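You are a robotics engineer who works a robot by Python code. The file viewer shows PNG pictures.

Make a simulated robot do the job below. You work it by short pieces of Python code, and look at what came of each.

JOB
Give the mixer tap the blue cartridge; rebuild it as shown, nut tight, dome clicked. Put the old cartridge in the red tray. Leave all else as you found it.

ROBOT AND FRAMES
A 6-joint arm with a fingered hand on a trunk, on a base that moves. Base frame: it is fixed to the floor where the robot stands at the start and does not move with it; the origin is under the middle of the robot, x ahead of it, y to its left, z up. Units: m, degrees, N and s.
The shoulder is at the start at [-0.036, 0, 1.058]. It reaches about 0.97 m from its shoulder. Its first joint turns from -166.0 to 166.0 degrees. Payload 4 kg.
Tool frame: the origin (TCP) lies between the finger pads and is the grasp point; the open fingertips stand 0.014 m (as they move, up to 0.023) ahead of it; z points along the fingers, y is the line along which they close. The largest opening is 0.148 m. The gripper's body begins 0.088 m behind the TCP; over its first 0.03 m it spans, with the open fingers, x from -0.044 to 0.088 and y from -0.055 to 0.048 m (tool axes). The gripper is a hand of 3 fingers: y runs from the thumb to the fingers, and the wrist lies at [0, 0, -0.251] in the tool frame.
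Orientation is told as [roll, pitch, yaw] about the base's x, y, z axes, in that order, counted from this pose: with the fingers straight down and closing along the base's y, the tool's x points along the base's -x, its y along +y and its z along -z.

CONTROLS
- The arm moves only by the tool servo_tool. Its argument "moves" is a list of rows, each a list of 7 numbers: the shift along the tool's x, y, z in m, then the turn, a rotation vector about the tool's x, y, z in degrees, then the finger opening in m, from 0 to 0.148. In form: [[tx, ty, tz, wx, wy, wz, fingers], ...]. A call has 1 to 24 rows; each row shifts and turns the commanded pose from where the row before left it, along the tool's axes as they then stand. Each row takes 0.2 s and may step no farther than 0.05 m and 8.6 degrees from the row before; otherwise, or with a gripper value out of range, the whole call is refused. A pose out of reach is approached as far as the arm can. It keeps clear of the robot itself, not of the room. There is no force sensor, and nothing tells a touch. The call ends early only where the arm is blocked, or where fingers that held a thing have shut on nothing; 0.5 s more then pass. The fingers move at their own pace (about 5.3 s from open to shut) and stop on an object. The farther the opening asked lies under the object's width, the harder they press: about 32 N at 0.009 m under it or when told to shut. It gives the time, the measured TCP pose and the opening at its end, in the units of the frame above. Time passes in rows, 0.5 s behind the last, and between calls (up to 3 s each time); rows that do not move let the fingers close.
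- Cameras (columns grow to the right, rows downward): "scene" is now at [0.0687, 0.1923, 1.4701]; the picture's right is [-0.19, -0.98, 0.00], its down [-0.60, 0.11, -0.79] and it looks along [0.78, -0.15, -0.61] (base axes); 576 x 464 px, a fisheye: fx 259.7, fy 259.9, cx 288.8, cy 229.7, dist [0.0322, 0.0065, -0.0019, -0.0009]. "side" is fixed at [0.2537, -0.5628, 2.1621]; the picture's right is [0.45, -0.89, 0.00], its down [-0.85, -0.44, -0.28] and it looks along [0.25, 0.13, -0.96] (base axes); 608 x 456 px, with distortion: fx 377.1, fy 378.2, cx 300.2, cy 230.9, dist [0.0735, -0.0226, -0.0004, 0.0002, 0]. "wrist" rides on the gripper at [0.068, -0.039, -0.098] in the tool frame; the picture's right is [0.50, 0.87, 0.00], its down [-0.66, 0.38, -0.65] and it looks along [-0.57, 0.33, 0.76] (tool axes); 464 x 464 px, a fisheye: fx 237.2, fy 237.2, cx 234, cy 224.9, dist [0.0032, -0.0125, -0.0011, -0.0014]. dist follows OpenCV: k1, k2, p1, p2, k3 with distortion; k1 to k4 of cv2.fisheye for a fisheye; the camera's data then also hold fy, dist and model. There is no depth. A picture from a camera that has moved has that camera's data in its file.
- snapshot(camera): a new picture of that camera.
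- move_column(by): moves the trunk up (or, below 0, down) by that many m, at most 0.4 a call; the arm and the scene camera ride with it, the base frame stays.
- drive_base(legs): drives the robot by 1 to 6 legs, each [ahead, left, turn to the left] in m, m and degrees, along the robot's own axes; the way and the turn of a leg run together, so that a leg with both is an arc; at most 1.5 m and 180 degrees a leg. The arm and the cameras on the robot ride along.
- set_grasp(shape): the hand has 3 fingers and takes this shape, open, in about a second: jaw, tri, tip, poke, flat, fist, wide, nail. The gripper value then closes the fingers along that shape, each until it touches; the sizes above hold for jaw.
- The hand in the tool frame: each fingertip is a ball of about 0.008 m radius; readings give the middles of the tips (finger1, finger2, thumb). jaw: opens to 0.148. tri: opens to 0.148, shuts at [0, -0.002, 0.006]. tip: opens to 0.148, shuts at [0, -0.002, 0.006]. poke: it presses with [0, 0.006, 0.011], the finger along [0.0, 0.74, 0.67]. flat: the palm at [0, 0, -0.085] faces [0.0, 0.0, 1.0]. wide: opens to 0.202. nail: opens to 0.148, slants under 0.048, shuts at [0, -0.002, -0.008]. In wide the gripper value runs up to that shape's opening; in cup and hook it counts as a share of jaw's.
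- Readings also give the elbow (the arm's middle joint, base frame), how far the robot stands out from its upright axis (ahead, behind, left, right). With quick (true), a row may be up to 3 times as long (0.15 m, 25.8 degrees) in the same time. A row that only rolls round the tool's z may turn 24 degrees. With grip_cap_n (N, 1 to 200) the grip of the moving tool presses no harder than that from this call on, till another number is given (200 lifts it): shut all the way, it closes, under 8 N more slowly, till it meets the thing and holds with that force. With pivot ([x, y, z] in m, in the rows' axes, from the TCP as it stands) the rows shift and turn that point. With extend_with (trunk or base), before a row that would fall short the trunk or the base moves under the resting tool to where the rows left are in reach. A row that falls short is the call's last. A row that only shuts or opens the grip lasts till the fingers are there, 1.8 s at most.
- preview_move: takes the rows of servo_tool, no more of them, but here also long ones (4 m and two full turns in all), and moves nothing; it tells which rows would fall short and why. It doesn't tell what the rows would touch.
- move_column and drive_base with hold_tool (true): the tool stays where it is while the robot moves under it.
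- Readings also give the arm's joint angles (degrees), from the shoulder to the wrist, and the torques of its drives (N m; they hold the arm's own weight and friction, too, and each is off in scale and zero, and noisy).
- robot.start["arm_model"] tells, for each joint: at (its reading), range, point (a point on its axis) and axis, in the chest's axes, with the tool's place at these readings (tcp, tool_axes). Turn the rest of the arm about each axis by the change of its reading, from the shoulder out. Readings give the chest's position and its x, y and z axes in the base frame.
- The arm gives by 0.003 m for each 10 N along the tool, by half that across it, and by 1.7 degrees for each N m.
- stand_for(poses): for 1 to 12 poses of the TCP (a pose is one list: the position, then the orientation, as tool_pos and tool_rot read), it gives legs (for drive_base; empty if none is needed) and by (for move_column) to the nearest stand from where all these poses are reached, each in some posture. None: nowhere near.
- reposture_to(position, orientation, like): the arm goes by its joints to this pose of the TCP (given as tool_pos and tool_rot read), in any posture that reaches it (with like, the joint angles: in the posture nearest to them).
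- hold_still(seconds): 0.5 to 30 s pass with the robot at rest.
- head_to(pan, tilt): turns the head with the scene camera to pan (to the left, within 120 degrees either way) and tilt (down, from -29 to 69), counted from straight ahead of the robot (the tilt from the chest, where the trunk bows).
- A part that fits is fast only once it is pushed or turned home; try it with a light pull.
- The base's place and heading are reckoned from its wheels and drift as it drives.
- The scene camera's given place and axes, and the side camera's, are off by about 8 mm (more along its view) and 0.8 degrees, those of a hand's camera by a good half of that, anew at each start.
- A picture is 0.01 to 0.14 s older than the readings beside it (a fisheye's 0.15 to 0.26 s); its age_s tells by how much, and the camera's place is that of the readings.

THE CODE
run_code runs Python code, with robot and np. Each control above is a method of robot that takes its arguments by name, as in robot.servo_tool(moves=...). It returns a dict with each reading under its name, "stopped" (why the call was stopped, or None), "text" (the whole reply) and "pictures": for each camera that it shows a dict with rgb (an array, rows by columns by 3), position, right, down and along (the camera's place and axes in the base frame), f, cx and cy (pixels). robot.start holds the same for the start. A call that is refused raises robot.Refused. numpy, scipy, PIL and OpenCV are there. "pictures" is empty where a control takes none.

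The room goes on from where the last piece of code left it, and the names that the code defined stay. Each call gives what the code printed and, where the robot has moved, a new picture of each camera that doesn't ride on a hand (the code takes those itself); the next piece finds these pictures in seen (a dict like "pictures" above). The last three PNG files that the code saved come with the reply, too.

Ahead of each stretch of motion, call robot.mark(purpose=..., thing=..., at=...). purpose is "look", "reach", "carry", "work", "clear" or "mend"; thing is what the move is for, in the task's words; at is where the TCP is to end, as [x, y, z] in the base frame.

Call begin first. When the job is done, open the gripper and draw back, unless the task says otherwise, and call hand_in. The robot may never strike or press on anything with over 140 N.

Request:
begin()

```text
The code runs in /workdir/runs/start0.
time_s: 0.0
tool_pos: [0.299, -0.27, 1.1402]
tool_rot: [0.0, 0.0, 0.0]
opening: 0.1481
shape: jaw
fingertips: [[0.0714, 0.0411, 0.0056], [-0.0706, 0.0411, 0.0064], [0.0002, -0.0825, 0.0061]]
joint angles: [44.8, -0.3, 0.0, 94.8, 7.2, 78.5, -135.8]
joint torques: [1.47, -11.03, 0.63, -7.04, -0.08, 0.1, -0.05]
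elbow: [0.0572, -0.0259, 1.4243]
trunk travel left (down, up): [-0.21, 0.106]
robot x, y, heading: [0.0027, -0.0001, 0.0]
stands out: [0.381, 0.306, 0.35, 0.361]
chest position: [-0.0659, -0.0008, 1.0643]
chest axes: [[0.9846, 0.0, -0.1749], [0.0, 1.0, 0.0], [0.1749, 0.0, 0.9846]]
head pan, tilt: [-10.8, 37.8]
at 0 s; pictures: scene, side
```

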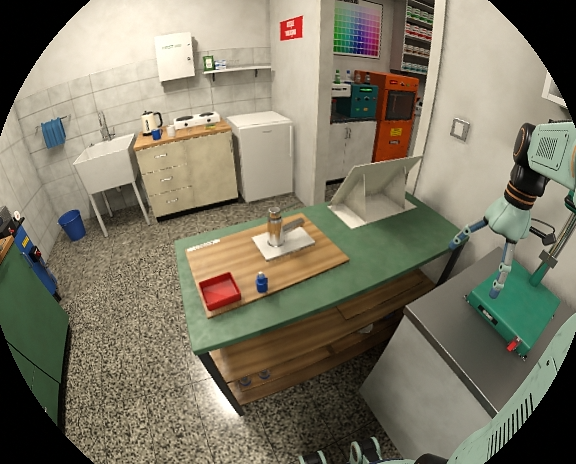

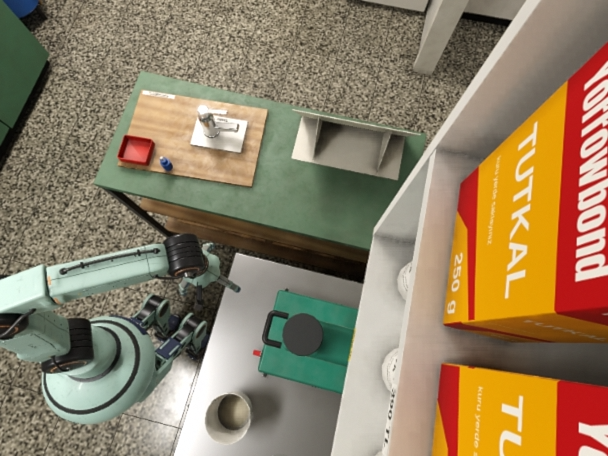

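```python
from PIL import Image
import cv2, json
s=robot.start
print(s.keys())
print(s['text'])
for k,v in s.items():
    if k not in('pictures','text'): print(k,v)
for c,p in s['pictures'].items():
    print(c,{k:v for k,v in p.items() if k!='rgb'})
def crop(p,box,name,sc=5):
    im=Image.fromarray(p['rgb']).crop(box)
    im=im.resize((int(im.width*sc),int(im.height*sc)),Image.LANCZOS); im.save(name)
crop(s['pictures']['scene'],(170,140,440,330),'a.png',4)
crop(s['pictures']['side'],(90,60,300,210),'b.png',5)
```

```text
dict_keys(['stopped', 'text', 'time_s', 'tool_pos', 'tool_rot', 'opening', 'shape', 'fingertips', 'joint angles', 'joint torques', 'elbow', 'trunk travel left (down, up)', 'robot x, y, heading', 'stands out', 'chest position', 'chest axes', 'head pan, tilt', 'pictures', 'arm_model'])
time_s: 0.0
tool_pos: [0.299, -0.27, 1.1402]
tool_rot: [0.0, 0.0, 0.0]
opening: 0.1481
shape: jaw
fingertips: [[0.0714, 0.0411, 0.0056], [-0.0706, 0.0411, 0.0064], [0.0002, -0.0825, 0.0061]]
joint angles: [44.8, -0.3, 0.0, 94.8, 7.2, 78.5, -135.8]
joint torques: [1.47, -11.03, 0.63, -7.04, -0.08, 0.1, -0.05]
elbow: [0.0572, -0.0259, 1.4243]
trunk travel left (down, up): [-0.21, 0.106]
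robot x, y, heading: [0.0027, -0.0001, 0.0]
stands out: [0.381, 0.306, 0.35, 0.361]
chest position: [-0.0659, -0.0008, 1.0643]
chest axes: [[0.9846, 0.0, -0.1749], [0.0, 1.0, 0.0], [0.1749, 0.0, 0.9846]]
head pan, tilt: [-10.8, 37.8]
stopped None
time_s 0.0
tool_pos [0.299, -0.27, 1.1402]
tool_rot [0.0, 0.0, 0.0]
opening 0.1481
shape jaw
fingertips [[0.0714, 0.0411, 0.0056], [-0.0706, 0.0411, 0.0064], [0.0002, -0.0825, 0.0061]]
joint angles [44.8, -0.3, 0.0, 94.8, 7.2, 78.5, -135.8]
joint torques [1.47, -11.03, 0.63, -7.04, -0.08, 0.1, -0.05]
elbow [0.0572, -0.0259, 1.4243]
trunk travel left (down, up) [-0.21, 0.106]
robot x, y, heading [0.0027, -0.0001, 0.0]
stands out [0.381, 0.306, 0.35, 0.361]
chest position [-0.0659, -0.0008, 1.0643]
chest axes [[0.9846, 0.0, -0.1749], [0.0, 1.0, 0.0], [0.1749, 0.0, 0.9846]]
head pan, tilt [-10.8, 37.8]
arm_model {'at': [44.83, -0.34, 0.0, 94.77, 7.23, 78.46, -135.85], 'range': [[-164.0, 164.0], [-84.0, 118.0], [0.0, 0.0], [2.0, 147.0], [-164.0, 164.0], [-115.0, 115.0], [-172.0, 172.0]], 'point': [[0.03, 0.0, -0.1675], [0.03, 0.0, 0.0], [0.0295, 0.0005, 0.1123], [0.0554, -0.0252, 0.3746], [0.1357, -0.105, 0.404], [0.3018, -0.2702, 0.3858], [0.3141, -0.2702, 0.3169]], 'axis': [[0.0, 0.0, -1.0], [0.705, 0.7092, 0.0], [0.0, 0.0, 0.0], [0.705, 0.7092, 0.0], [0.7071, -0.7029, -0.0773], [0.7063, 0.6967, 0.1255], [0.1751, -0.0002, -0.9846]], 'slides': [False, False, False, False, False, False, False], 'tcp': [0.3457, -0.2703, 0.139], 'tool_axes': [[-0.9846, -0.0002, -0.1751], [-0.0002, 1.0, -0.0002], [0.1751, -0.0002, -0.9846]]}
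scene {'position': array([0.0687, 0.1923, 1.4701]), 'right': array([-0.187 , -0.9824,  0.    ]), 'down': array([-0.6015,  0.1145, -0.7906]), 'along': array([ 0.7767, -0.1479, -0.6123]), 'f': 259.7, 'cx': 288.8, 'cy': 229.7, 'fy': 259.9, 'dist': array([ 0.0322,  0.0065, -0.0019, -0.0009]), 'model': 'fisheye', 'age_s': 0.219}
wrist {'position': array([ 0.2319, -0.3099,  1.2372]), 'right': array([-0.4989,  0.8667, -0.0011]), 'down': array([0.6555, 0.3782, 0.6538]), 'along': array([ 0.567 ,  0.3254, -0.7567]), 'f': 237.2, 'cx': 234.0, 'cy': 224.9, 'fy': 237.2, 'dist': array([ 0.0032, -0.0125, -0.0011, -0.0014]), 'model': 'fisheye', 'age_s': 0.229}
side {'position': array([ 0.2537, -0.5628,  2.1621]), 'right': array([ 0.4536, -0.8912,  0.    ]), 'down': array([-0.8548, -0.4351, -0.2828]), 'along': array([ 0.252 ,  0.1283, -0.9592]), 'f': 377.1, 'cx': 300.2, 'cy': 230.9, 'fy': 378.2, 'dist': array([ 0.0735, -0.0226, -0.0004,  0.0002,  0.    ]), 'model': 'radial', 'age_s': 0.088}
at 0 s; pictures: a.png, b.png
```

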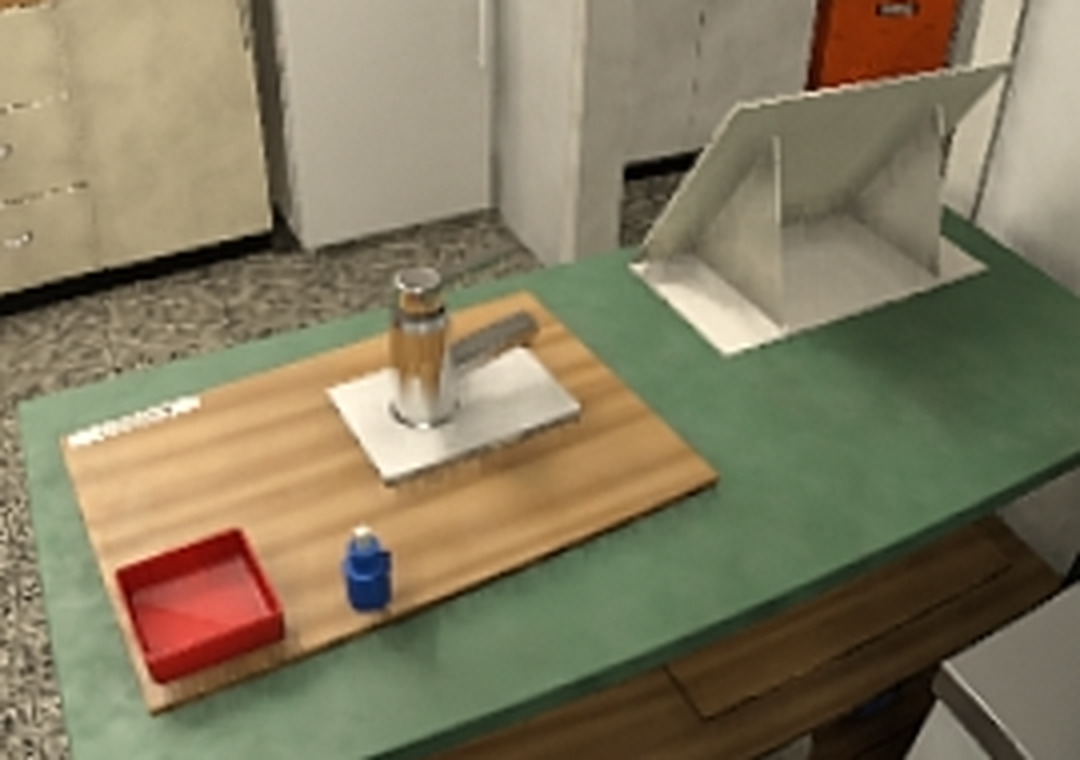

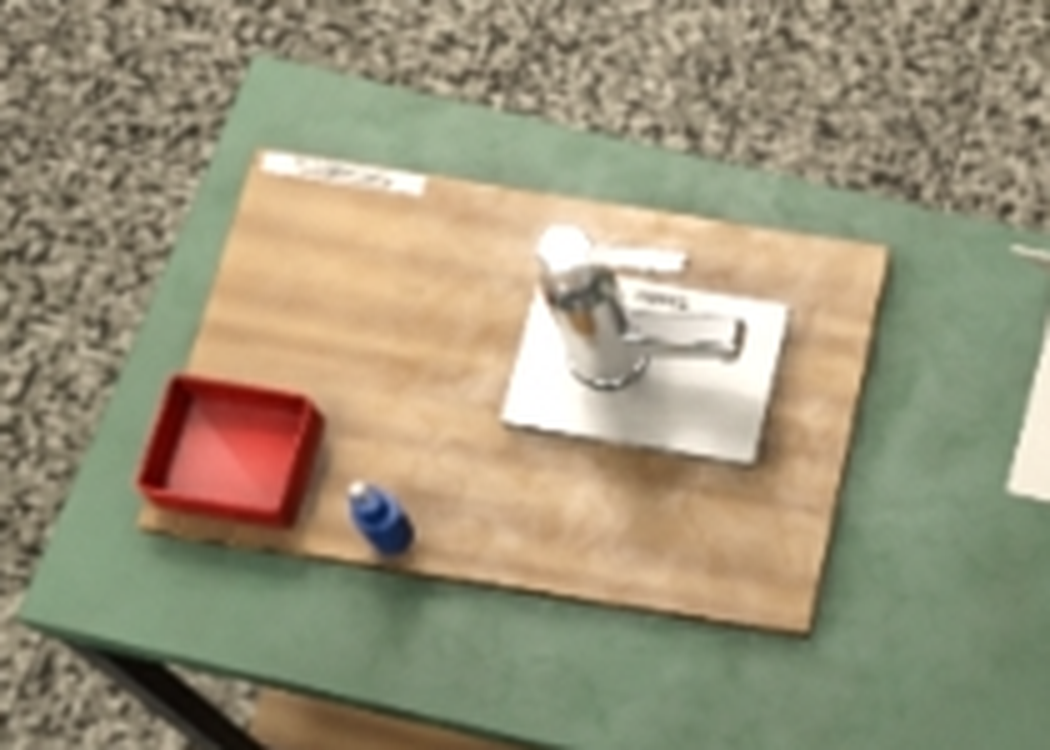

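```python
from scipy.spatial.transform import Rotation as Rot
def K(p): return np.array([[p['f'],0,p['cx']],[0,p.get('fy',p['f']),p['cy']],[0,0,1.]])
def CR(p): return np.array([p['right'],p['down'],p['along']]).T
def ray(p,uv):
    uv=np.array(uv,float).reshape(-1,1,2)
    if p['model']=='fisheye': n=cv2.fisheye.undistortPoints(uv,K(p),np.array(p['dist'],float))
    else: n=cv2.undistortPoints(uv,K(p),np.array(p['dist'],float))
    n=n.reshape(-1,2)[0]
    d=CR(p)@np.array([n[0],n[1],1.]); return d/np.linalg.norm(d)
def proj(p,X):
    X=np.array(X,float).reshape(-1,3)
    Xc=(X-p['position'])@CR(p)
    if p['model']=='fisheye':
        r=np.hypot(Xc[:,0],Xc[:,1]); th=np.arctan2(r,Xc[:,2]); k=p['dist']
        td=th*(1+k[0]*th**2+k[1]*th**4+k[2]*th**6+k[3]*th**8)
        return np.c_[p['cx']+p['f']*td*Xc[:,0]/np.maximum(r,1e-9),p['cy']+p['fy']*td*Xc[:,1]/np.maximum(r,1e-9)]
    return cv2.projectPoints(Xc,np.zeros(3),np.zeros(3),K(p),np.array(p['dist'],float))[0].reshape(-1,2)
def tri(*obs):
    A=np.zeros((3,3));b=np.zeros(3)
    for p,uv in obs:
        d=ray(p,uv);M=np.eye(3)-np.outer(d,d);A+=M;b+=M@p['position']
    X=np.linalg.solve(A,b)
    e=[np.linalg.norm(np.cross(X-p['position'],ray(p,uv))) for p,uv in obs]
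    return X.round(4),np.round(e,4)
def onz(p,uv,z):
    d=ray(p,uv);return (p['position']+d*(z-p['position'][2])/d[2]).round(4)
sc0=s['pictures']['scene'];sd0=s['pictures']['side']
A=lambda x,y:(170+x/4-.5+.125,140+y/4-.5+.125)
B=lambda x,y:(90+x/5-.5+.1,60+y/5-.5+.1)
for n,a,b in [('table far-left',(20,405),(257,58)),('board fl',(62,440),(258,150)),('board fr',(527,292),(887,245)),('board nr',(717,478),(810,632)),('board nl',(152,712),(138,527)),('cart top',(362,533),(358,490)),('tap top',(418,278),(565,245)),('plate nl',(385,480),(502,420)),('plate nr',(580,405),(755,460)),('plate fr',(525,348),(788,305))]:
    print(n,tri((sc0,A(*a)),(sd0,B(*b))))
print('table nl',tri((sc0,(193,351)),(sd0,(95,183))))
print('stand nl',tri((sc0,A(728,352)),(sd0,(292,158))))
print('stand nr',tri((sc0,A(987,267)),(sd0,(397,179))))
print('stand tl',tri((sc0,A(738,104)),(sd0,(292,109))))
print('stand tr',tri((sc0,A(1008,65)),(sd0,(421,134))))
crop(sc0,(0,0,576,464),'a.png',2)
crop(sd0,(0,0,608,456),'b.png',2)
crop(s['pictures']['wrist'],(0,0,464,464),'c.png',2)
```

```text
table far-left (array([0.9208, 0.5163, 0.8124]), array([0.0031, 0.0031]))
board fl (array([0.8406, 0.4566, 0.8266]), array([0.0036, 0.0036]))
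board fr (array([ 0.9951, -0.0372,  0.8315]), array([0.0047, 0.0047]))
board nr (array([ 0.6759, -0.1407,  0.8291]), array([0.0028, 0.0028]))
board nl (array([0.5179, 0.3541, 0.8265]), array([0.0039, 0.0039]))
cart top (array([0.5996, 0.1796, 0.9051]), array([0.0026, 0.0026]))
tap top (array([0.805 , 0.1046, 0.9876]), array([0.0023, 0.0023]))
plate nl (array([0.7182, 0.1517, 0.8414]), array([0.0029, 0.0029]))
plate nr (array([ 0.7767, -0.0393,  0.8468]), array([0.0018, 0.0018]))
plate fr (array([ 0.8981, -0.005 ,  0.84  ]), array([0.0151, 0.0151]))
table nl (array([0.4222, 0.4015, 0.8032]), array([0.0031, 0.0031]))
stand nl (array([ 0.8523, -0.2225,  0.8262]), array([0.0016, 0.0016]))
stand nr (array([ 0.9518, -0.6217,  0.8299]), array([0.0028, 0.0028]))
stand tl (array([ 0.8888, -0.2101,  1.0901]), array([0.0013, 0.0013]))
stand tr (array([ 1.0019, -0.6159,  1.0776]), array([0.0004, 0.0004]))
at 0 s; pictures: a.png, b.png, c.png
```

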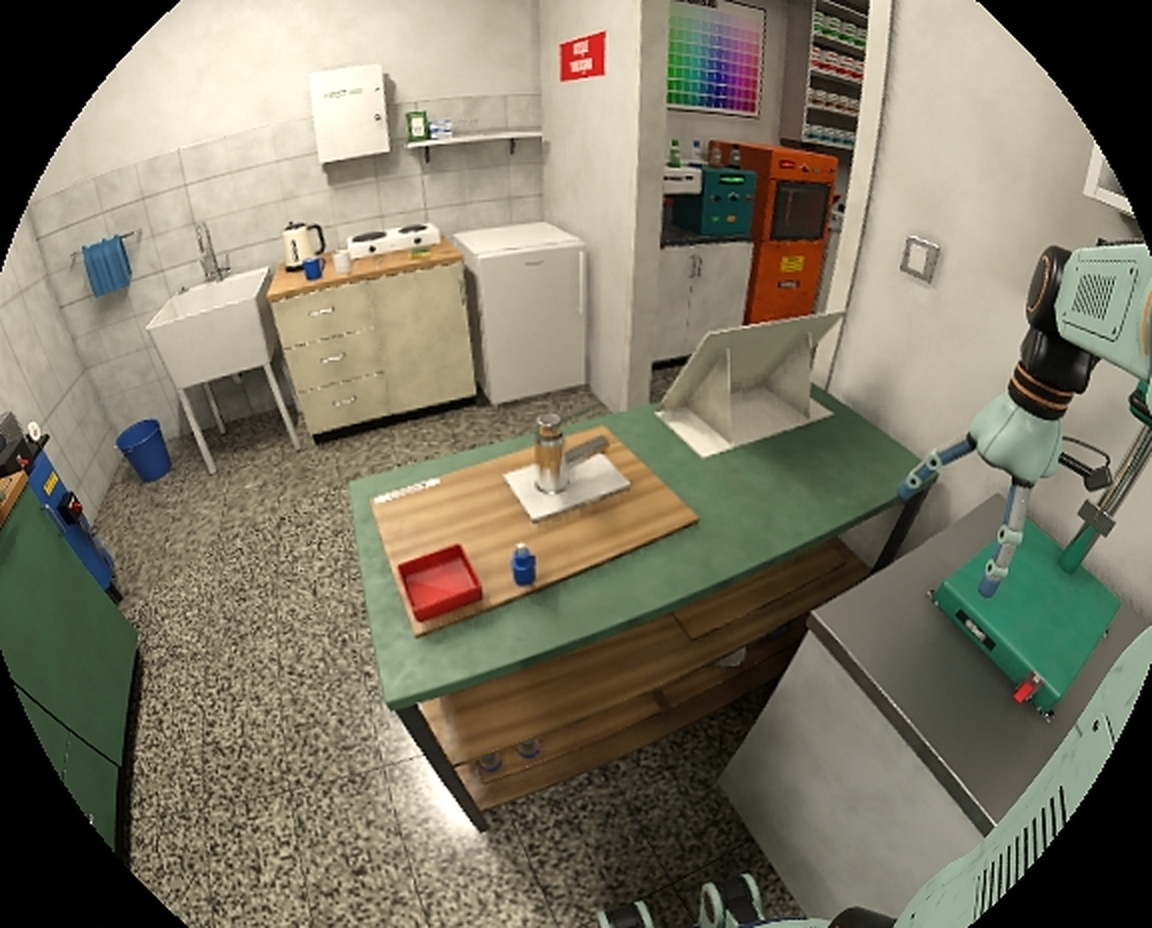

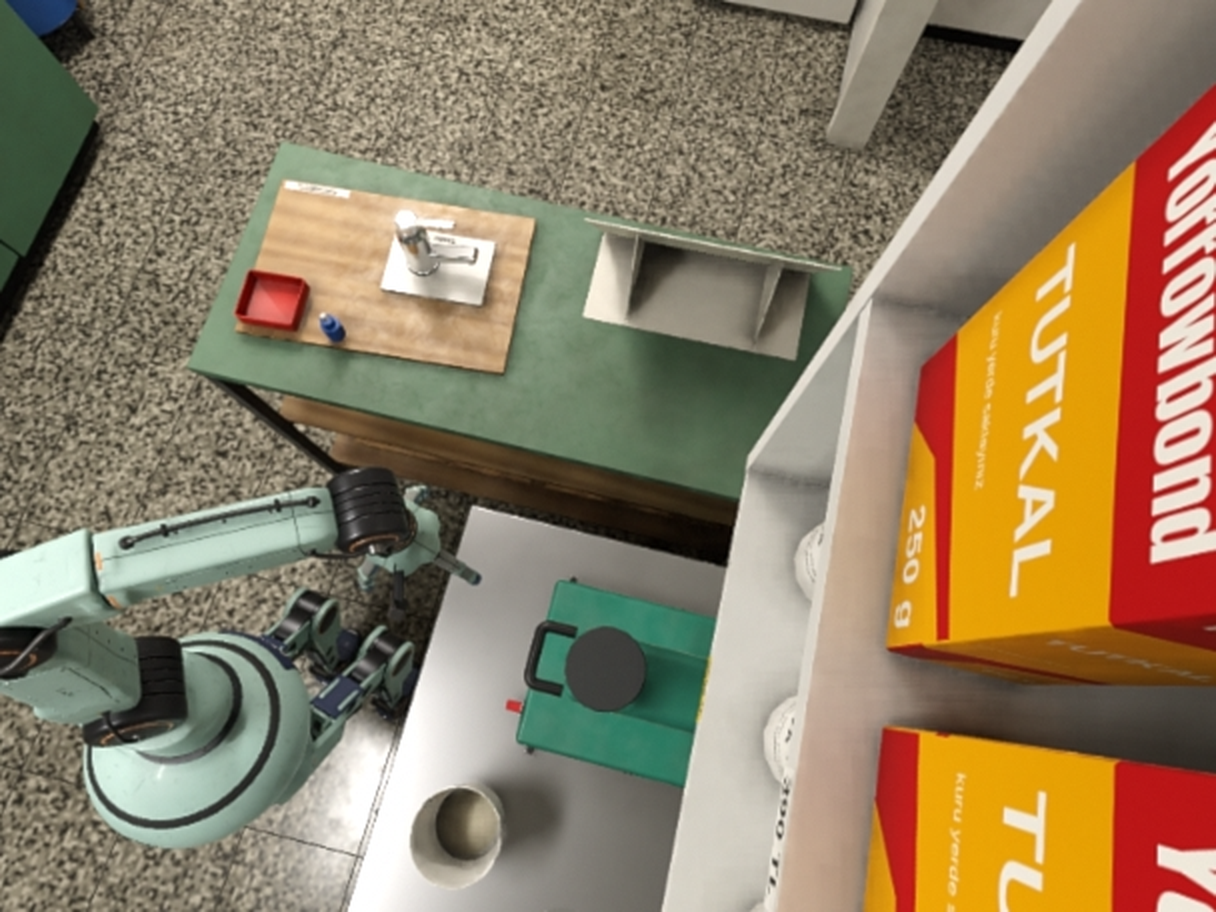

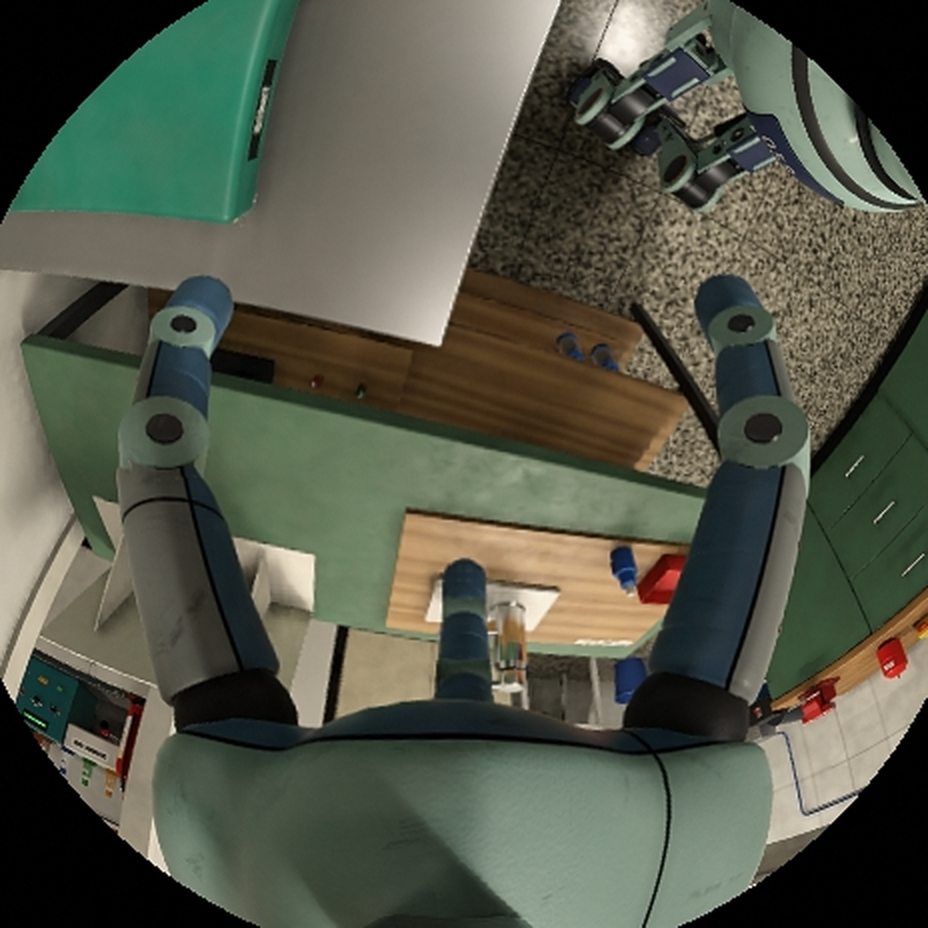

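```python
for n,uv in [('green cab far',(137,645)),('green cab mid',(133,760)),('green cab near',(128,850)),('blue thing',(120,600)),('bucket',(150,480)),('sink leg',(212,472)),('sink leg2',(298,447)),('cab l',(315,440)),('cab r',(478,400)),('fridge l',(493,404)),('fridge r',(585,383)),('pillar',(625,412)),('table leg',(484,829)),('grey cab',(720,778))]:
    print(n,onz(sc0,(uv[0]/2,uv[1]/2),0))
for n,uv in [('green cab far',(97,120)),('green cab near',(0,320)),('pillar l',(828,142)),('pillar r',(862,150)),('fridge',(850,25)),('fridge2',(730,2)),('blue',(80,30))]:
    print(n,onz(sd0,(uv[0]/2,uv[1]/2),0))
print('grey corner',tri((sc0,(405,307)),(sd0,(236,253))))
print('grey edge',onz(sd0,(175,456),0.85), onz(sd0,(175,456),0.75))
print('green cab top',onz(sc0,(27/2,475/2),0.9),onz(sc0,(0,520/2),0.9))
print('table fr',onz(sd0,(425,133),0.815),onz(sd0,(370,250),0.815))
```

```text
green cab far [1.1042 1.724  0.    ]
green cab mid [0.6297 1.5653 0.    ]
green cab near [0.3222 1.5043 0.    ]
blue thing [1.3387 1.9319 0.    ]
bucket [2.191  2.1763 0.    ]
sink leg [2.1866 1.7443 0.    ]
sink leg2 [2.3121 1.2584 0.    ]
cab l [2.3578 1.1704 0.    ]
cab r [2.562  0.2772 0.    ]
fridge l [2.5019 0.1968 0.    ]
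fridge r [ 2.6301 -0.3387  0.    ]
pillar [ 2.2872 -0.4844  0.    ]
table leg [0.4178 0.377  0.    ]
grey cab [ 0.4316 -0.282   0.    ]
green cab far [1.1132 1.7444 0.    ]
green cab near [0.3918 1.5591 0.    ]
pillar l [ 2.1578 -0.4477  0.    ]
pillar r [ 2.1781 -0.5603  0.    ]
fridge [ 2.6267 -0.331   0.    ]
fridge2 [2.5337 0.0843 0.    ]
blue [1.3816 2.0088 0.    ]
grey corner (array([ 0.4175, -0.2244,  0.8566]), array([0.004, 0.004]))
grey edge [-0.2019 -0.3709  0.85  ] [-0.2366 -0.3563  0.75  ]
green cab top [0.9953 1.4785 0.9   ] [0.8176 1.4421 0.9   ]
table fr [ 1.1936 -0.6415  0.815 ] [ 0.6587 -0.6432  0.815 ]
at 0 s; pictures: none, as the robot has not moved
```

```python
wr0=s['pictures']['wrist']
def ortho(p,x0,x1,y0,y1,z,res):
    xs=np.arange(x1,x0,-res);ys=np.arange(y1,y0,-res)
    X,Y=np.meshgrid(xs,ys,indexing='ij')
    P=np.c_[X.ravel(),Y.ravel(),np.full(X.size,z)]
    uv=proj(p,P).reshape(X.shape+(2,)).astype(np.float32)
    d=(P-p['position']);d/=np.linalg.norm(d,axis=1)[:,None]
    bad=(d@p['along']<(0.05 if p['model']=='fisheye' else 0.65)).reshape(X.shape)
    o=cv2.remap(p['rgb'],uv[...,0],uv[...,1],cv2.INTER_CUBIC);o[bad]=0
    return o
ims=[]
for p in (sc0,sd0,wr0):
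    o=ortho(p,-1,3,-1,2.5,0,0.007).copy()
    for x in np.arange(-1,3,.5):
        for y in np.arange(-1,2.5,.5):
            cv2.circle(o,(int((2.5-y)/.007),int((3-x)/.007)),4 if (x==0 and y==0) else 2,(255,0,0),-1)
    ims.append(o)
Image.fromarray(np.hstack(ims)).save('a.png')
print(tri((sd0,(315/2,610/2)),(wr0,(700/2,180/2))),tri((sd0,(385/2,660/2)),(wr0,(615/2,115/2))))
print(robot.stand_for(poses=[[0.805,0.105,0.95,0,0,0],[0.805,0.105,1.08,0,0,0],[0.6,0.18,0.87,0,0,0]]))
print(robot.stand_for(poses=[[0.805,0.0,0.87,0,0,0]]))
```

```text
(array([0.11  , 0.0623, 0.4707]), array([0.0065, 0.0065])) (array([ 0.0697, -0.0615,  0.2232]), array([0.0008, 0.0008]))
{'stopped': None, 'text': 'legs: [[0.225, 0.075, 0.0]]\nby: 0.1', 'legs': [[0.225, 0.075, 0.0]], 'by': 0.1, 'pictures': {}}
{'stopped': None, 'text': 'legs: [[0.225, 0.0, 0.0]]\nby: 0.1', 'legs': [[0.225, 0.0, 0.0]], 'by': 0.1, 'pictures': {}}
at 0 s; pictures: scene, side, a.png
```

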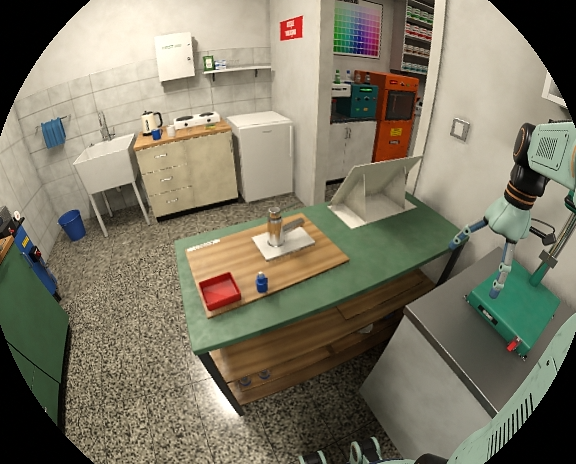

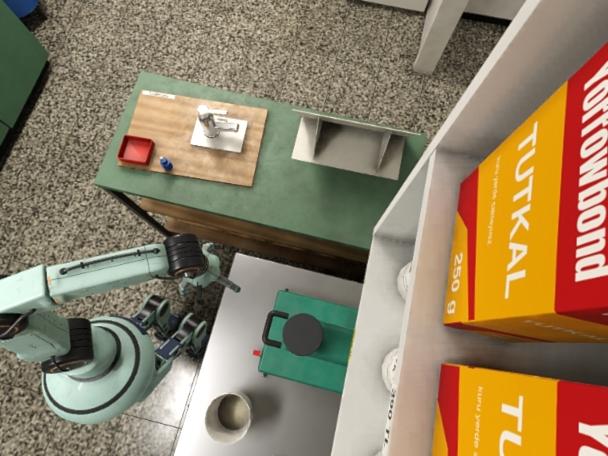

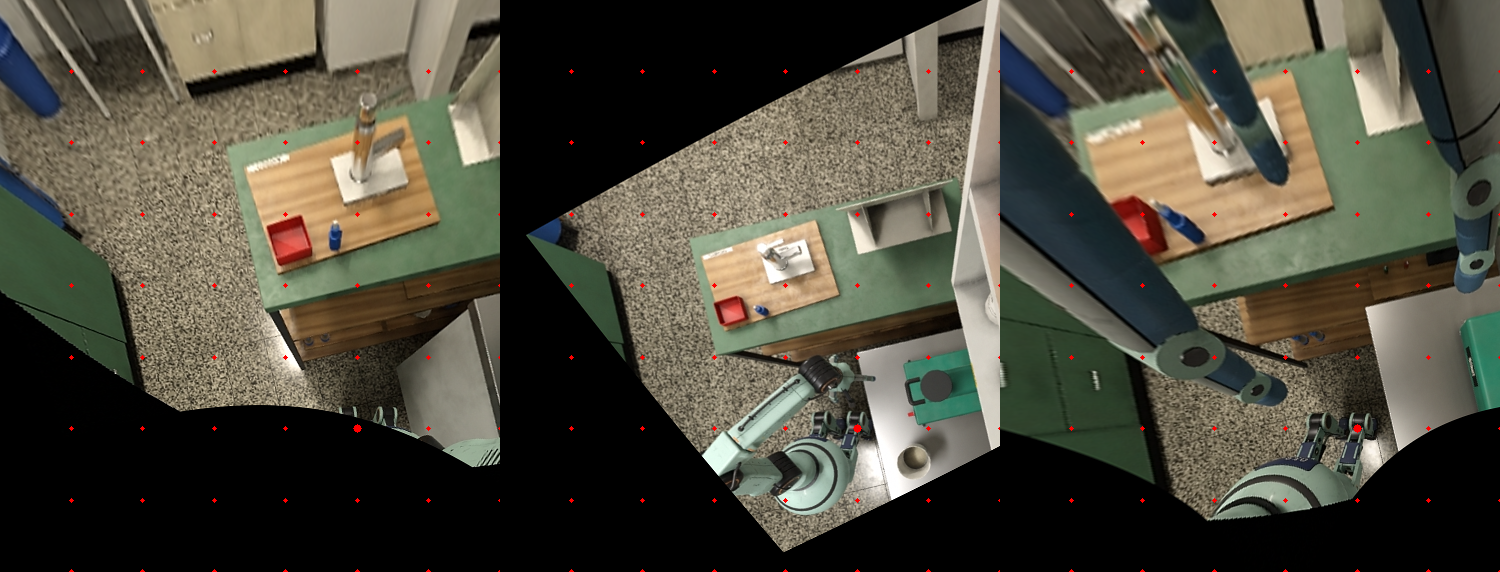

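```python
am=s['arm_model']
from scipy.optimize import least_squares
def fk_chest(q):
    T=np.eye(4)
    for i in range(7):
        a=np.array(am['axis'][i]);
        if np.linalg.norm(a)<.5: continue
        a=a/np.linalg.norm(a);p=np.array(am['point'][i])
        R=Rot.from_rotvec(a*np.radians(q[i]-am['at'][i])).as_matrix()
        M=np.eye(4);M[:3,:3]=R;M[:3,3]=p-R@p;T=T@M
    E=np.eye(4);E[:3,:3]=np.array(am['tool_axes']).T;E[:3,3]=am['tcp']
    return T@E
R0=np.diag([-1.,1,-1])
def Rof(rpy): return Rot.from_euler('xyz',rpy,degrees=True).as_matrix()@R0
def rpyof(R): return Rot.from_matrix(R@R0.T).as_euler('xyz',degrees=True)
def chestT(r):
    T=np.eye(4);T[:3,:3]=np.array(r['chest axes']).T;T[:3,3]=r['chest position'];return T
print(chestT(s)@fk_chest(s['joint angles']))
P=np.array(am['point']);print(np.linalg.norm(P[3]-P[1]),np.linalg.norm(P[5]-P[3]))
for x in (0.55,0.6,0.63,0.66,0.7):
    d=Rof([0,0,0]).T@(np.array([x,0,0.87])-s['tool_pos'])
    print(x,robot.preview_move(moves=[list(d)+[0,0,0,0.148]])['text'], robot.stand_for(poses=[[x,0.0,0.87,0,0,0]])['text'])
for x in (0.5,0.55,0.6,0.63,0.66):
    d=Rof([0,0,0]).T@(np.array([x,0,1.08])-s['tool_pos'])
    print(x,robot.preview_move(moves=[list(d)+[0,0,0,0.148]])['text'])
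```

```text
[[-1.00006101e+00  1.71711392e-04 -1.52445044e-03  2.98608508e-01]
 [ 2.02254422e-04  9.99999602e-01  8.82374257e-04 -2.70880046e-01]
 [ 1.52458946e-03  9.20181351e-04 -1.00006064e+00  1.14019528e+00]
 [ 0.00000000e+00  0.00000000e+00  0.00000000e+00  1.00000000e+00]]
0.37630487639678545 0.3476541384767338
0.55 every row is in reach
fingertips at the last pose, as now bent (base frame): [[0.479, 0.041, 0.864], [0.621, 0.041, 0.864], [0.55, -0.082, 0.864]] legs: []
by: 0.1
0.6 every row is in reach
fingertips at the last pose, as now bent (base frame): [[0.529, 0.041, 0.864], [0.671, 0.041, 0.864], [0.6, -0.082, 0.864]] legs: [[0.075, 0.0, 0.0]]
by: 0.0
0.63 every row is in reach
fingertips at the last pose, as now bent (base frame): [[0.559, 0.041, 0.864], [0.701, 0.041, 0.864], [0.63, -0.082, 0.864]] legs: [[0.075, 0.0, 0.0]]
by: 0.1
0.66 every row is in reach
fingertips at the last pose, as now bent (base frame): [[0.589, 0.041, 0.864], [0.731, 0.041, 0.864], [0.66, -0.082, 0.864]] legs: [[0.15, 0.0, 0.0]]
by: 0.0
0.7 would fall short: row 1 (row 1: the arm is stretched; short by 0.022 m and 0.0 degrees; the last pose is in reach with the trunk moved by 0.1 m; with extend_with the robot looks for a place from which the rows are in reach)
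fingertips at the last pose, as now bent (base frame): [[0.629, 0.041, 0.864], [0.771, 0.041, 0.864], [0.7, -0.082, 0.864]] legs: [[0.15, 0.0, 0.0]]
by: 0.1
0.5 every row is in reach
fingertips at the last pose, as now bent (base frame): [[0.429, 0.041, 1.074], [0.571, 0.041, 1.074], [0.5, -0.082, 1.074]]
0.55 every row is in reach
fingertips at the last pose, as now bent (base frame): [[0.479, 0.041, 1.074], [0.621, 0.041, 1.074], [0.55, -0.082, 1.074]]
0.6 every row is in reach
fingertips at the last pose, as now bent (base frame): [[0.529, 0.041, 1.074], [0.671, 0.041, 1.074], [0.6, -0.082, 1.074]]
0.63 every row is in reach
fingertips at the last pose, as now bent (base frame): [[0.559, 0.041, 1.074], [0.701, 0.041, 1.074], [0.63, -0.082, 1.074]]
0.66 would fall short: row 1 (row 1: the arm is stretched; short by 0.033 m and 0.0 degrees; the last pose is in reach with the trunk moved by 0.05 m; with extend_with the robot looks for a place from which the rows are in reach)
fingertips at the last pose, as now bent (base frame): [[0.589, 0.041, 1.074], [0.731, 0.041, 1.074], [0.66, -0.082, 1.074]]
at 0 s; pictures: scene, side
```

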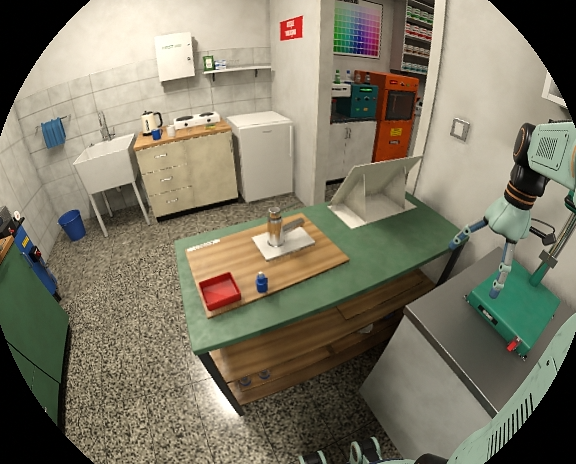

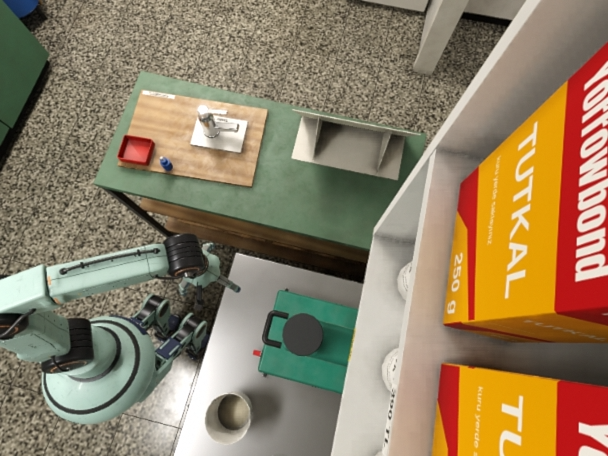

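```python
th0=13.0
def T2W(v,u,h):
    c,sn=np.cos(np.radians(th0)),np.sin(np.radians(th0))
    return np.array([0.422+c*v-sn*u,0.40+sn*v+c*u,h+th0])
def leg(a,b):
    h=np.radians(a[2]);dth=(b[2]-a[2]+180)%360-180;t=np.radians(dth)
    d=np.array([[np.cos(h),np.sin(h)],[-np.sin(h),np.cos(h)]])@(np.array(b[:2])-a[:2])
    if abs(t)<1e-4: return [float(d[0]),float(d[1]),0.]
    V=np.array([[np.sin(t),-(1-np.cos(t))],[1-np.cos(t),np.sin(t)]])/t
    w=np.linalg.solve(V,d);return [float(w[0]),float(w[1]),float(dth)]
def show(r):
    print({k:r.get(k) for k in ('stopped','time_s','tool_pos','tool_rot','opening','joint angles','joint torques','robot x, y, heading')})
W1=T2W(-0.30,0.42,-30)
Wf=T2W(0.80,-0.33,-180);print(Wf)
robot.mark(purpose='look',thing='instruction sheet and mixer tap, from the front of the bench',at=[0.92,0.45,1.14])
L=leg(np.array(s['robot x, y, heading']),W1);print(W1,L)
r=robot.drive_base(legs=[L]);print(r['text'])
```

```text
[   1.2757299     0.25841872 -167.        ]
[  0.03520954   0.74175011 -17.        ] [-0.07778498891931553, 0.7412226329821242, -17.0]
time_s: 6.9
tool_pos: [0.2392, 0.3893, 1.1411]
tool_rot: [0.1, 0.0, -16.2]
opening: 0.1481
shape: jaw
fingertips: [[0.0714, 0.0411, 0.0056], [-0.0706, 0.0411, 0.0064], [0.0002, -0.0825, 0.0061]]
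joint angles: [44.8, -0.3, 0.0, 94.8, 7.2, 78.5, -135.8]
joint torques: [1.56, -11.67, 0.37, -7.28, -0.01, 0.21, -0.06]
elbow: [0.0736, 0.695, 1.4235]
trunk travel left (down, up): [-0.21, 0.106]
robot x, y, heading: [0.0272, 0.7314, -16.3]
stands out: [0.381, 0.306, 0.349, 0.362]
chest position: [-0.0347, 0.7523, 1.0637]
chest axes: [[0.9455, -0.2745, -0.175], [0.2789, 0.9603, 0.0005], [0.1679, -0.0493, 0.9846]]
head pan, tilt: [-10.8, 37.8]
at 7 s; pictures: scene, side
```

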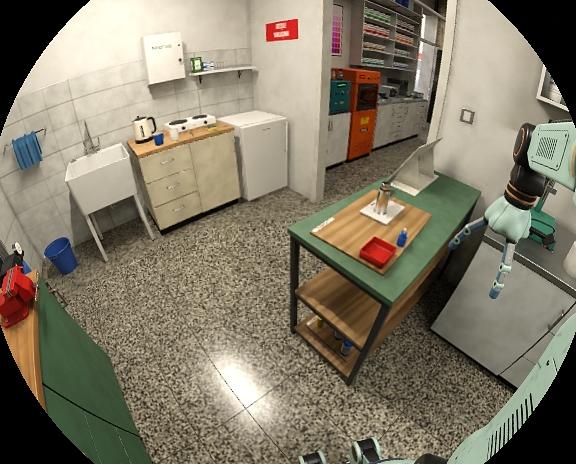

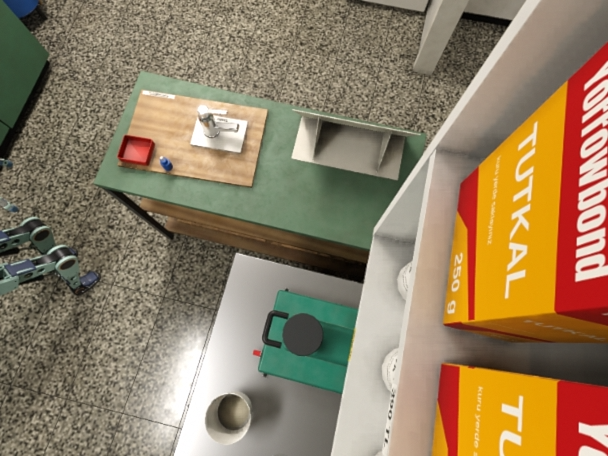

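```python
sc1=seen['scene']
def W2T(P):
    c,sn=np.cos(np.radians(th0)),np.sin(np.radians(th0));d=np.array(P[:2])-[0.422,0.40]
    return np.round([c*d[0]+sn*d[1],-sn*d[0]+c*d[1]],3)
X,e=tri((sc0,(14,237)),(sc1,(37,272)));print('green top corner',X,e,W2T(X))
for uv in [(42,410),(40,340),(34,285)]: print(W2T(onz(sc1,uv,X[2])))
print(W2T(onz(sc1,(110,360),0)),W2T(onz(sc1,(147,460),0)))
print('table',W2T(onz(sc1,(289,229),0.815)),W2T(onz(sc1,(391,303),0.815)))
def sim(a,l,n=8):
    out=[]
    for f in np.linspace(0,1,n+1)[1:]:
        t=np.radians(l[2])*f;h=np.radians(a[2])
        V=np.array([[np.sin(t),-(1-np.cos(t))],[1-np.cos(t),np.sin(t)]])/t if abs(t)>1e-5 else np.eye(2)
        d=np.array([[np.cos(h),-np.sin(h)],[np.sin(h),np.cos(h)]])@V@(np.array(l[:2])*f)
        out.append([a[0]+d[0],a[1]+d[1],a[2]+l[2]*f])
    return out
a=np.array(r['robot x, y, heading']);legs=[]
for w in (T2W(0.60,0.38,-85),T2W(0.86,-0.36,-180)):
    l=leg(a,w);legs.append(l);print(l,[tuple(W2T(p)) for p in sim(a,l)]);a=w
crop(sc1,(290,130,490,310),'a.png',5)
```

```text
green top corner [1.1436 1.6762 0.8123] [0.0006 0.0006] [0.99  1.081]
[0.306 1.076]
[0.571 1.054]
[0.903 1.093]
[0.988 1.105] [0.292 1.121]
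table [0.496 0.001] [-0.008 -0.   ]
[0.5414079908167383, 0.7776546664984713, -55.7] [(np.float64(-0.201), np.float64(0.457)), (np.float64(-0.087), np.float64(0.488)), (np.float64(0.031), np.float64(0.506)), (np.float64(0.149), np.float64(0.509)), (np.float64(0.267), np.float64(0.497)), (np.float64(0.382), np.float64(0.472)), (np.float64(0.494), np.float64(0.433)), (np.float64(0.6), np.float64(0.38))]
[0.4159697311639329, 0.7777019729095104, -95.0] [(np.float64(0.696), np.float64(0.327)), (np.float64(0.779), np.float64(0.254)), (np.float64(0.846), np.float64(0.167)), (np.float64(0.893), np.float64(0.067)), (np.float64(0.918), np.float64(-0.04)), (np.float64(0.921), np.float64(-0.15)), (np.float64(0.902), np.float64(-0.258)), (np.float64(0.86), np.float64(-0.36))]
at 7 s; pictures: a.png
```

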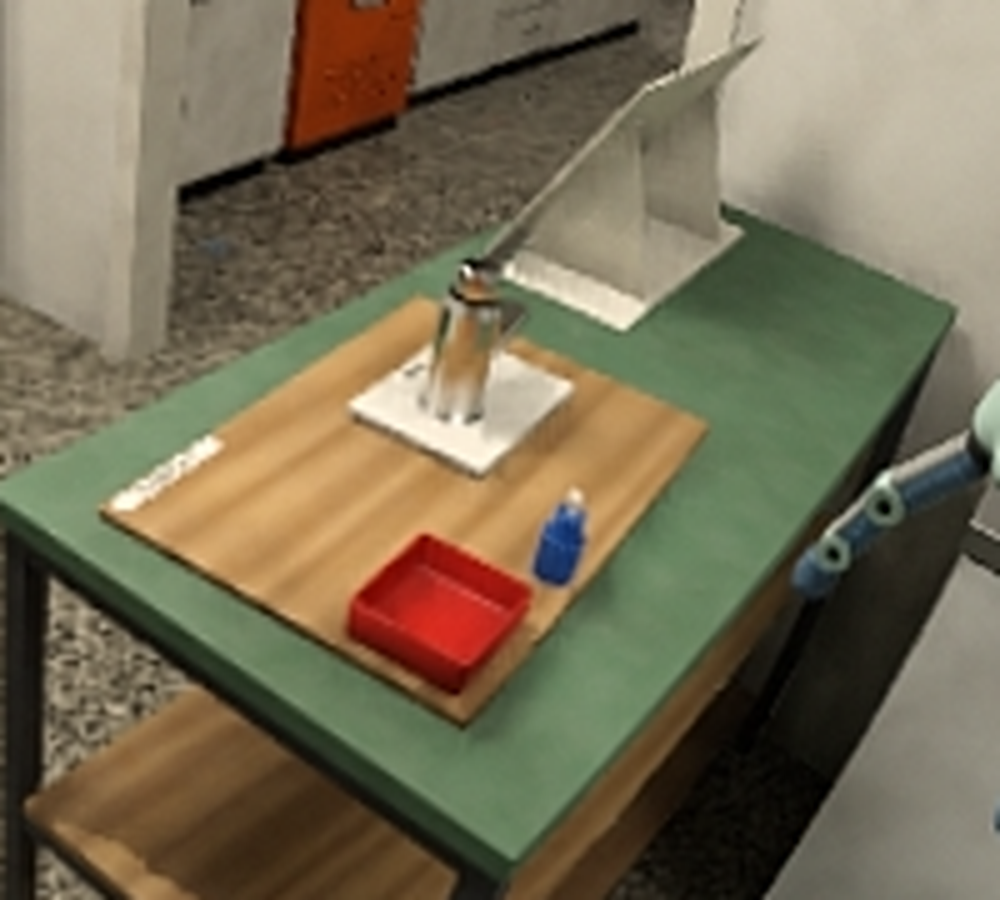

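```python
a=np.array(r['robot x, y, heading']);legs=[]
for w in (T2W(0.60,0.39,-85),T2W(0.84,-0.42,-180)):
    l=leg(a,w);legs.append(l);a=w
r=robot.drive_base(legs=legs);print(r['text'])
sc2=r['pictures']['scene']
crop(sc2,(0,80,300,380),'a.png',4)
```

```text
time_s: 21.4
tool_pos: [0.9982, 0.3754, 1.1413]
tool_rot: [0.0, 0.0, -166.8]
opening: 0.1481
shape: jaw
fingertips: [[0.0714, 0.0411, 0.0056], [-0.0706, 0.0411, 0.0064], [0.0002, -0.0825, 0.0061]]
joint angles: [44.8, -0.3, 0.0, 94.8, 7.2, 78.5, -135.9]
joint torques: [1.38, -11.51, 0.57, -7.06, -0.19, 0.06, 0.0]
elbow: [1.2951, 0.1932, 1.424]
trunk travel left (down, up): [-0.21, 0.106]
robot x, y, heading: [1.3539, 0.185, -166.8]
stands out: [0.382, 0.306, 0.35, 0.361]
chest position: [1.4162, 0.1939, 1.0636]
chest axes: [[-0.9581, -0.2269, -0.175], [0.2305, -0.9731, -0.0002], [-0.1702, -0.0405, 0.9846]]
head pan, tilt: [-10.8, 37.8]
cut short: leg 1, 2
Traceback (most recent call last):
  File "code8", line 6, in <module>
    sc2=r['pictures']['scene']
        ~~~~~~~~~~~~~^^^^^^^^^
KeyError: 'scene'
at 21 s; pictures: scene, side
```

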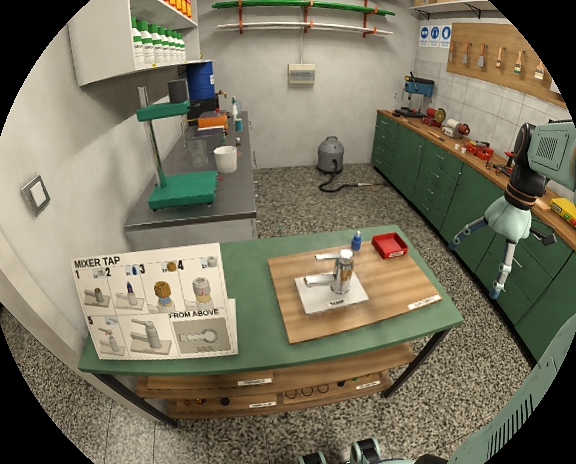

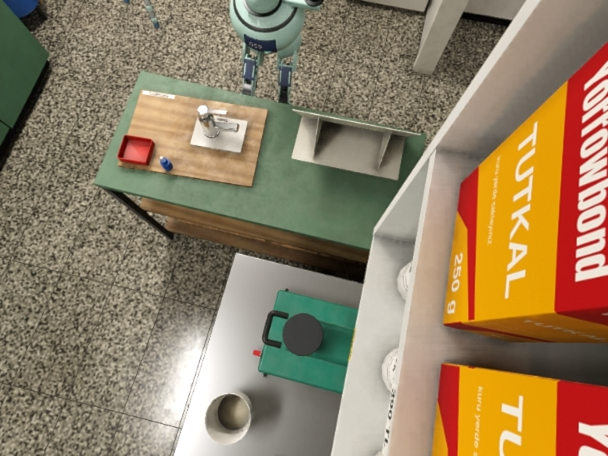

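```python
def snap(cam,n=1):
    ps=[robot.snapshot(camera=cam)['pictures'][cam] for _ in range(n)]
    p=dict(ps[-1]);p['rgb']=np.mean([q['rgb'].astype(float) for q in ps],0).round().astype(np.uint8);return p
sc2=snap('scene',6)
print({k:v for k,v in sc2.items() if k!='rgb'})
crop(sc2,(60,230,250,370),'a.png',7)
crop(sc2,(255,215,470,355),'b.png',6)
```

```text
{'position': array([ 1.3295, -0.0224,  1.4701]), 'right': array([-4.44e-02,  9.99e-01,  2.00e-04]), 'down': array([ 0.6117,  0.0274, -0.7906]), 'along': array([-0.7898, -0.035 , -0.6123]), 'f': 259.7, 'cx': 288.8, 'cy': 229.7, 'fy': 259.9, 'dist': array([ 0.0322,  0.0065, -0.0019, -0.0009]), 'model': 'fisheye', 'age_s': 0.204}
at 21 s; pictures: a.png, b.png
```

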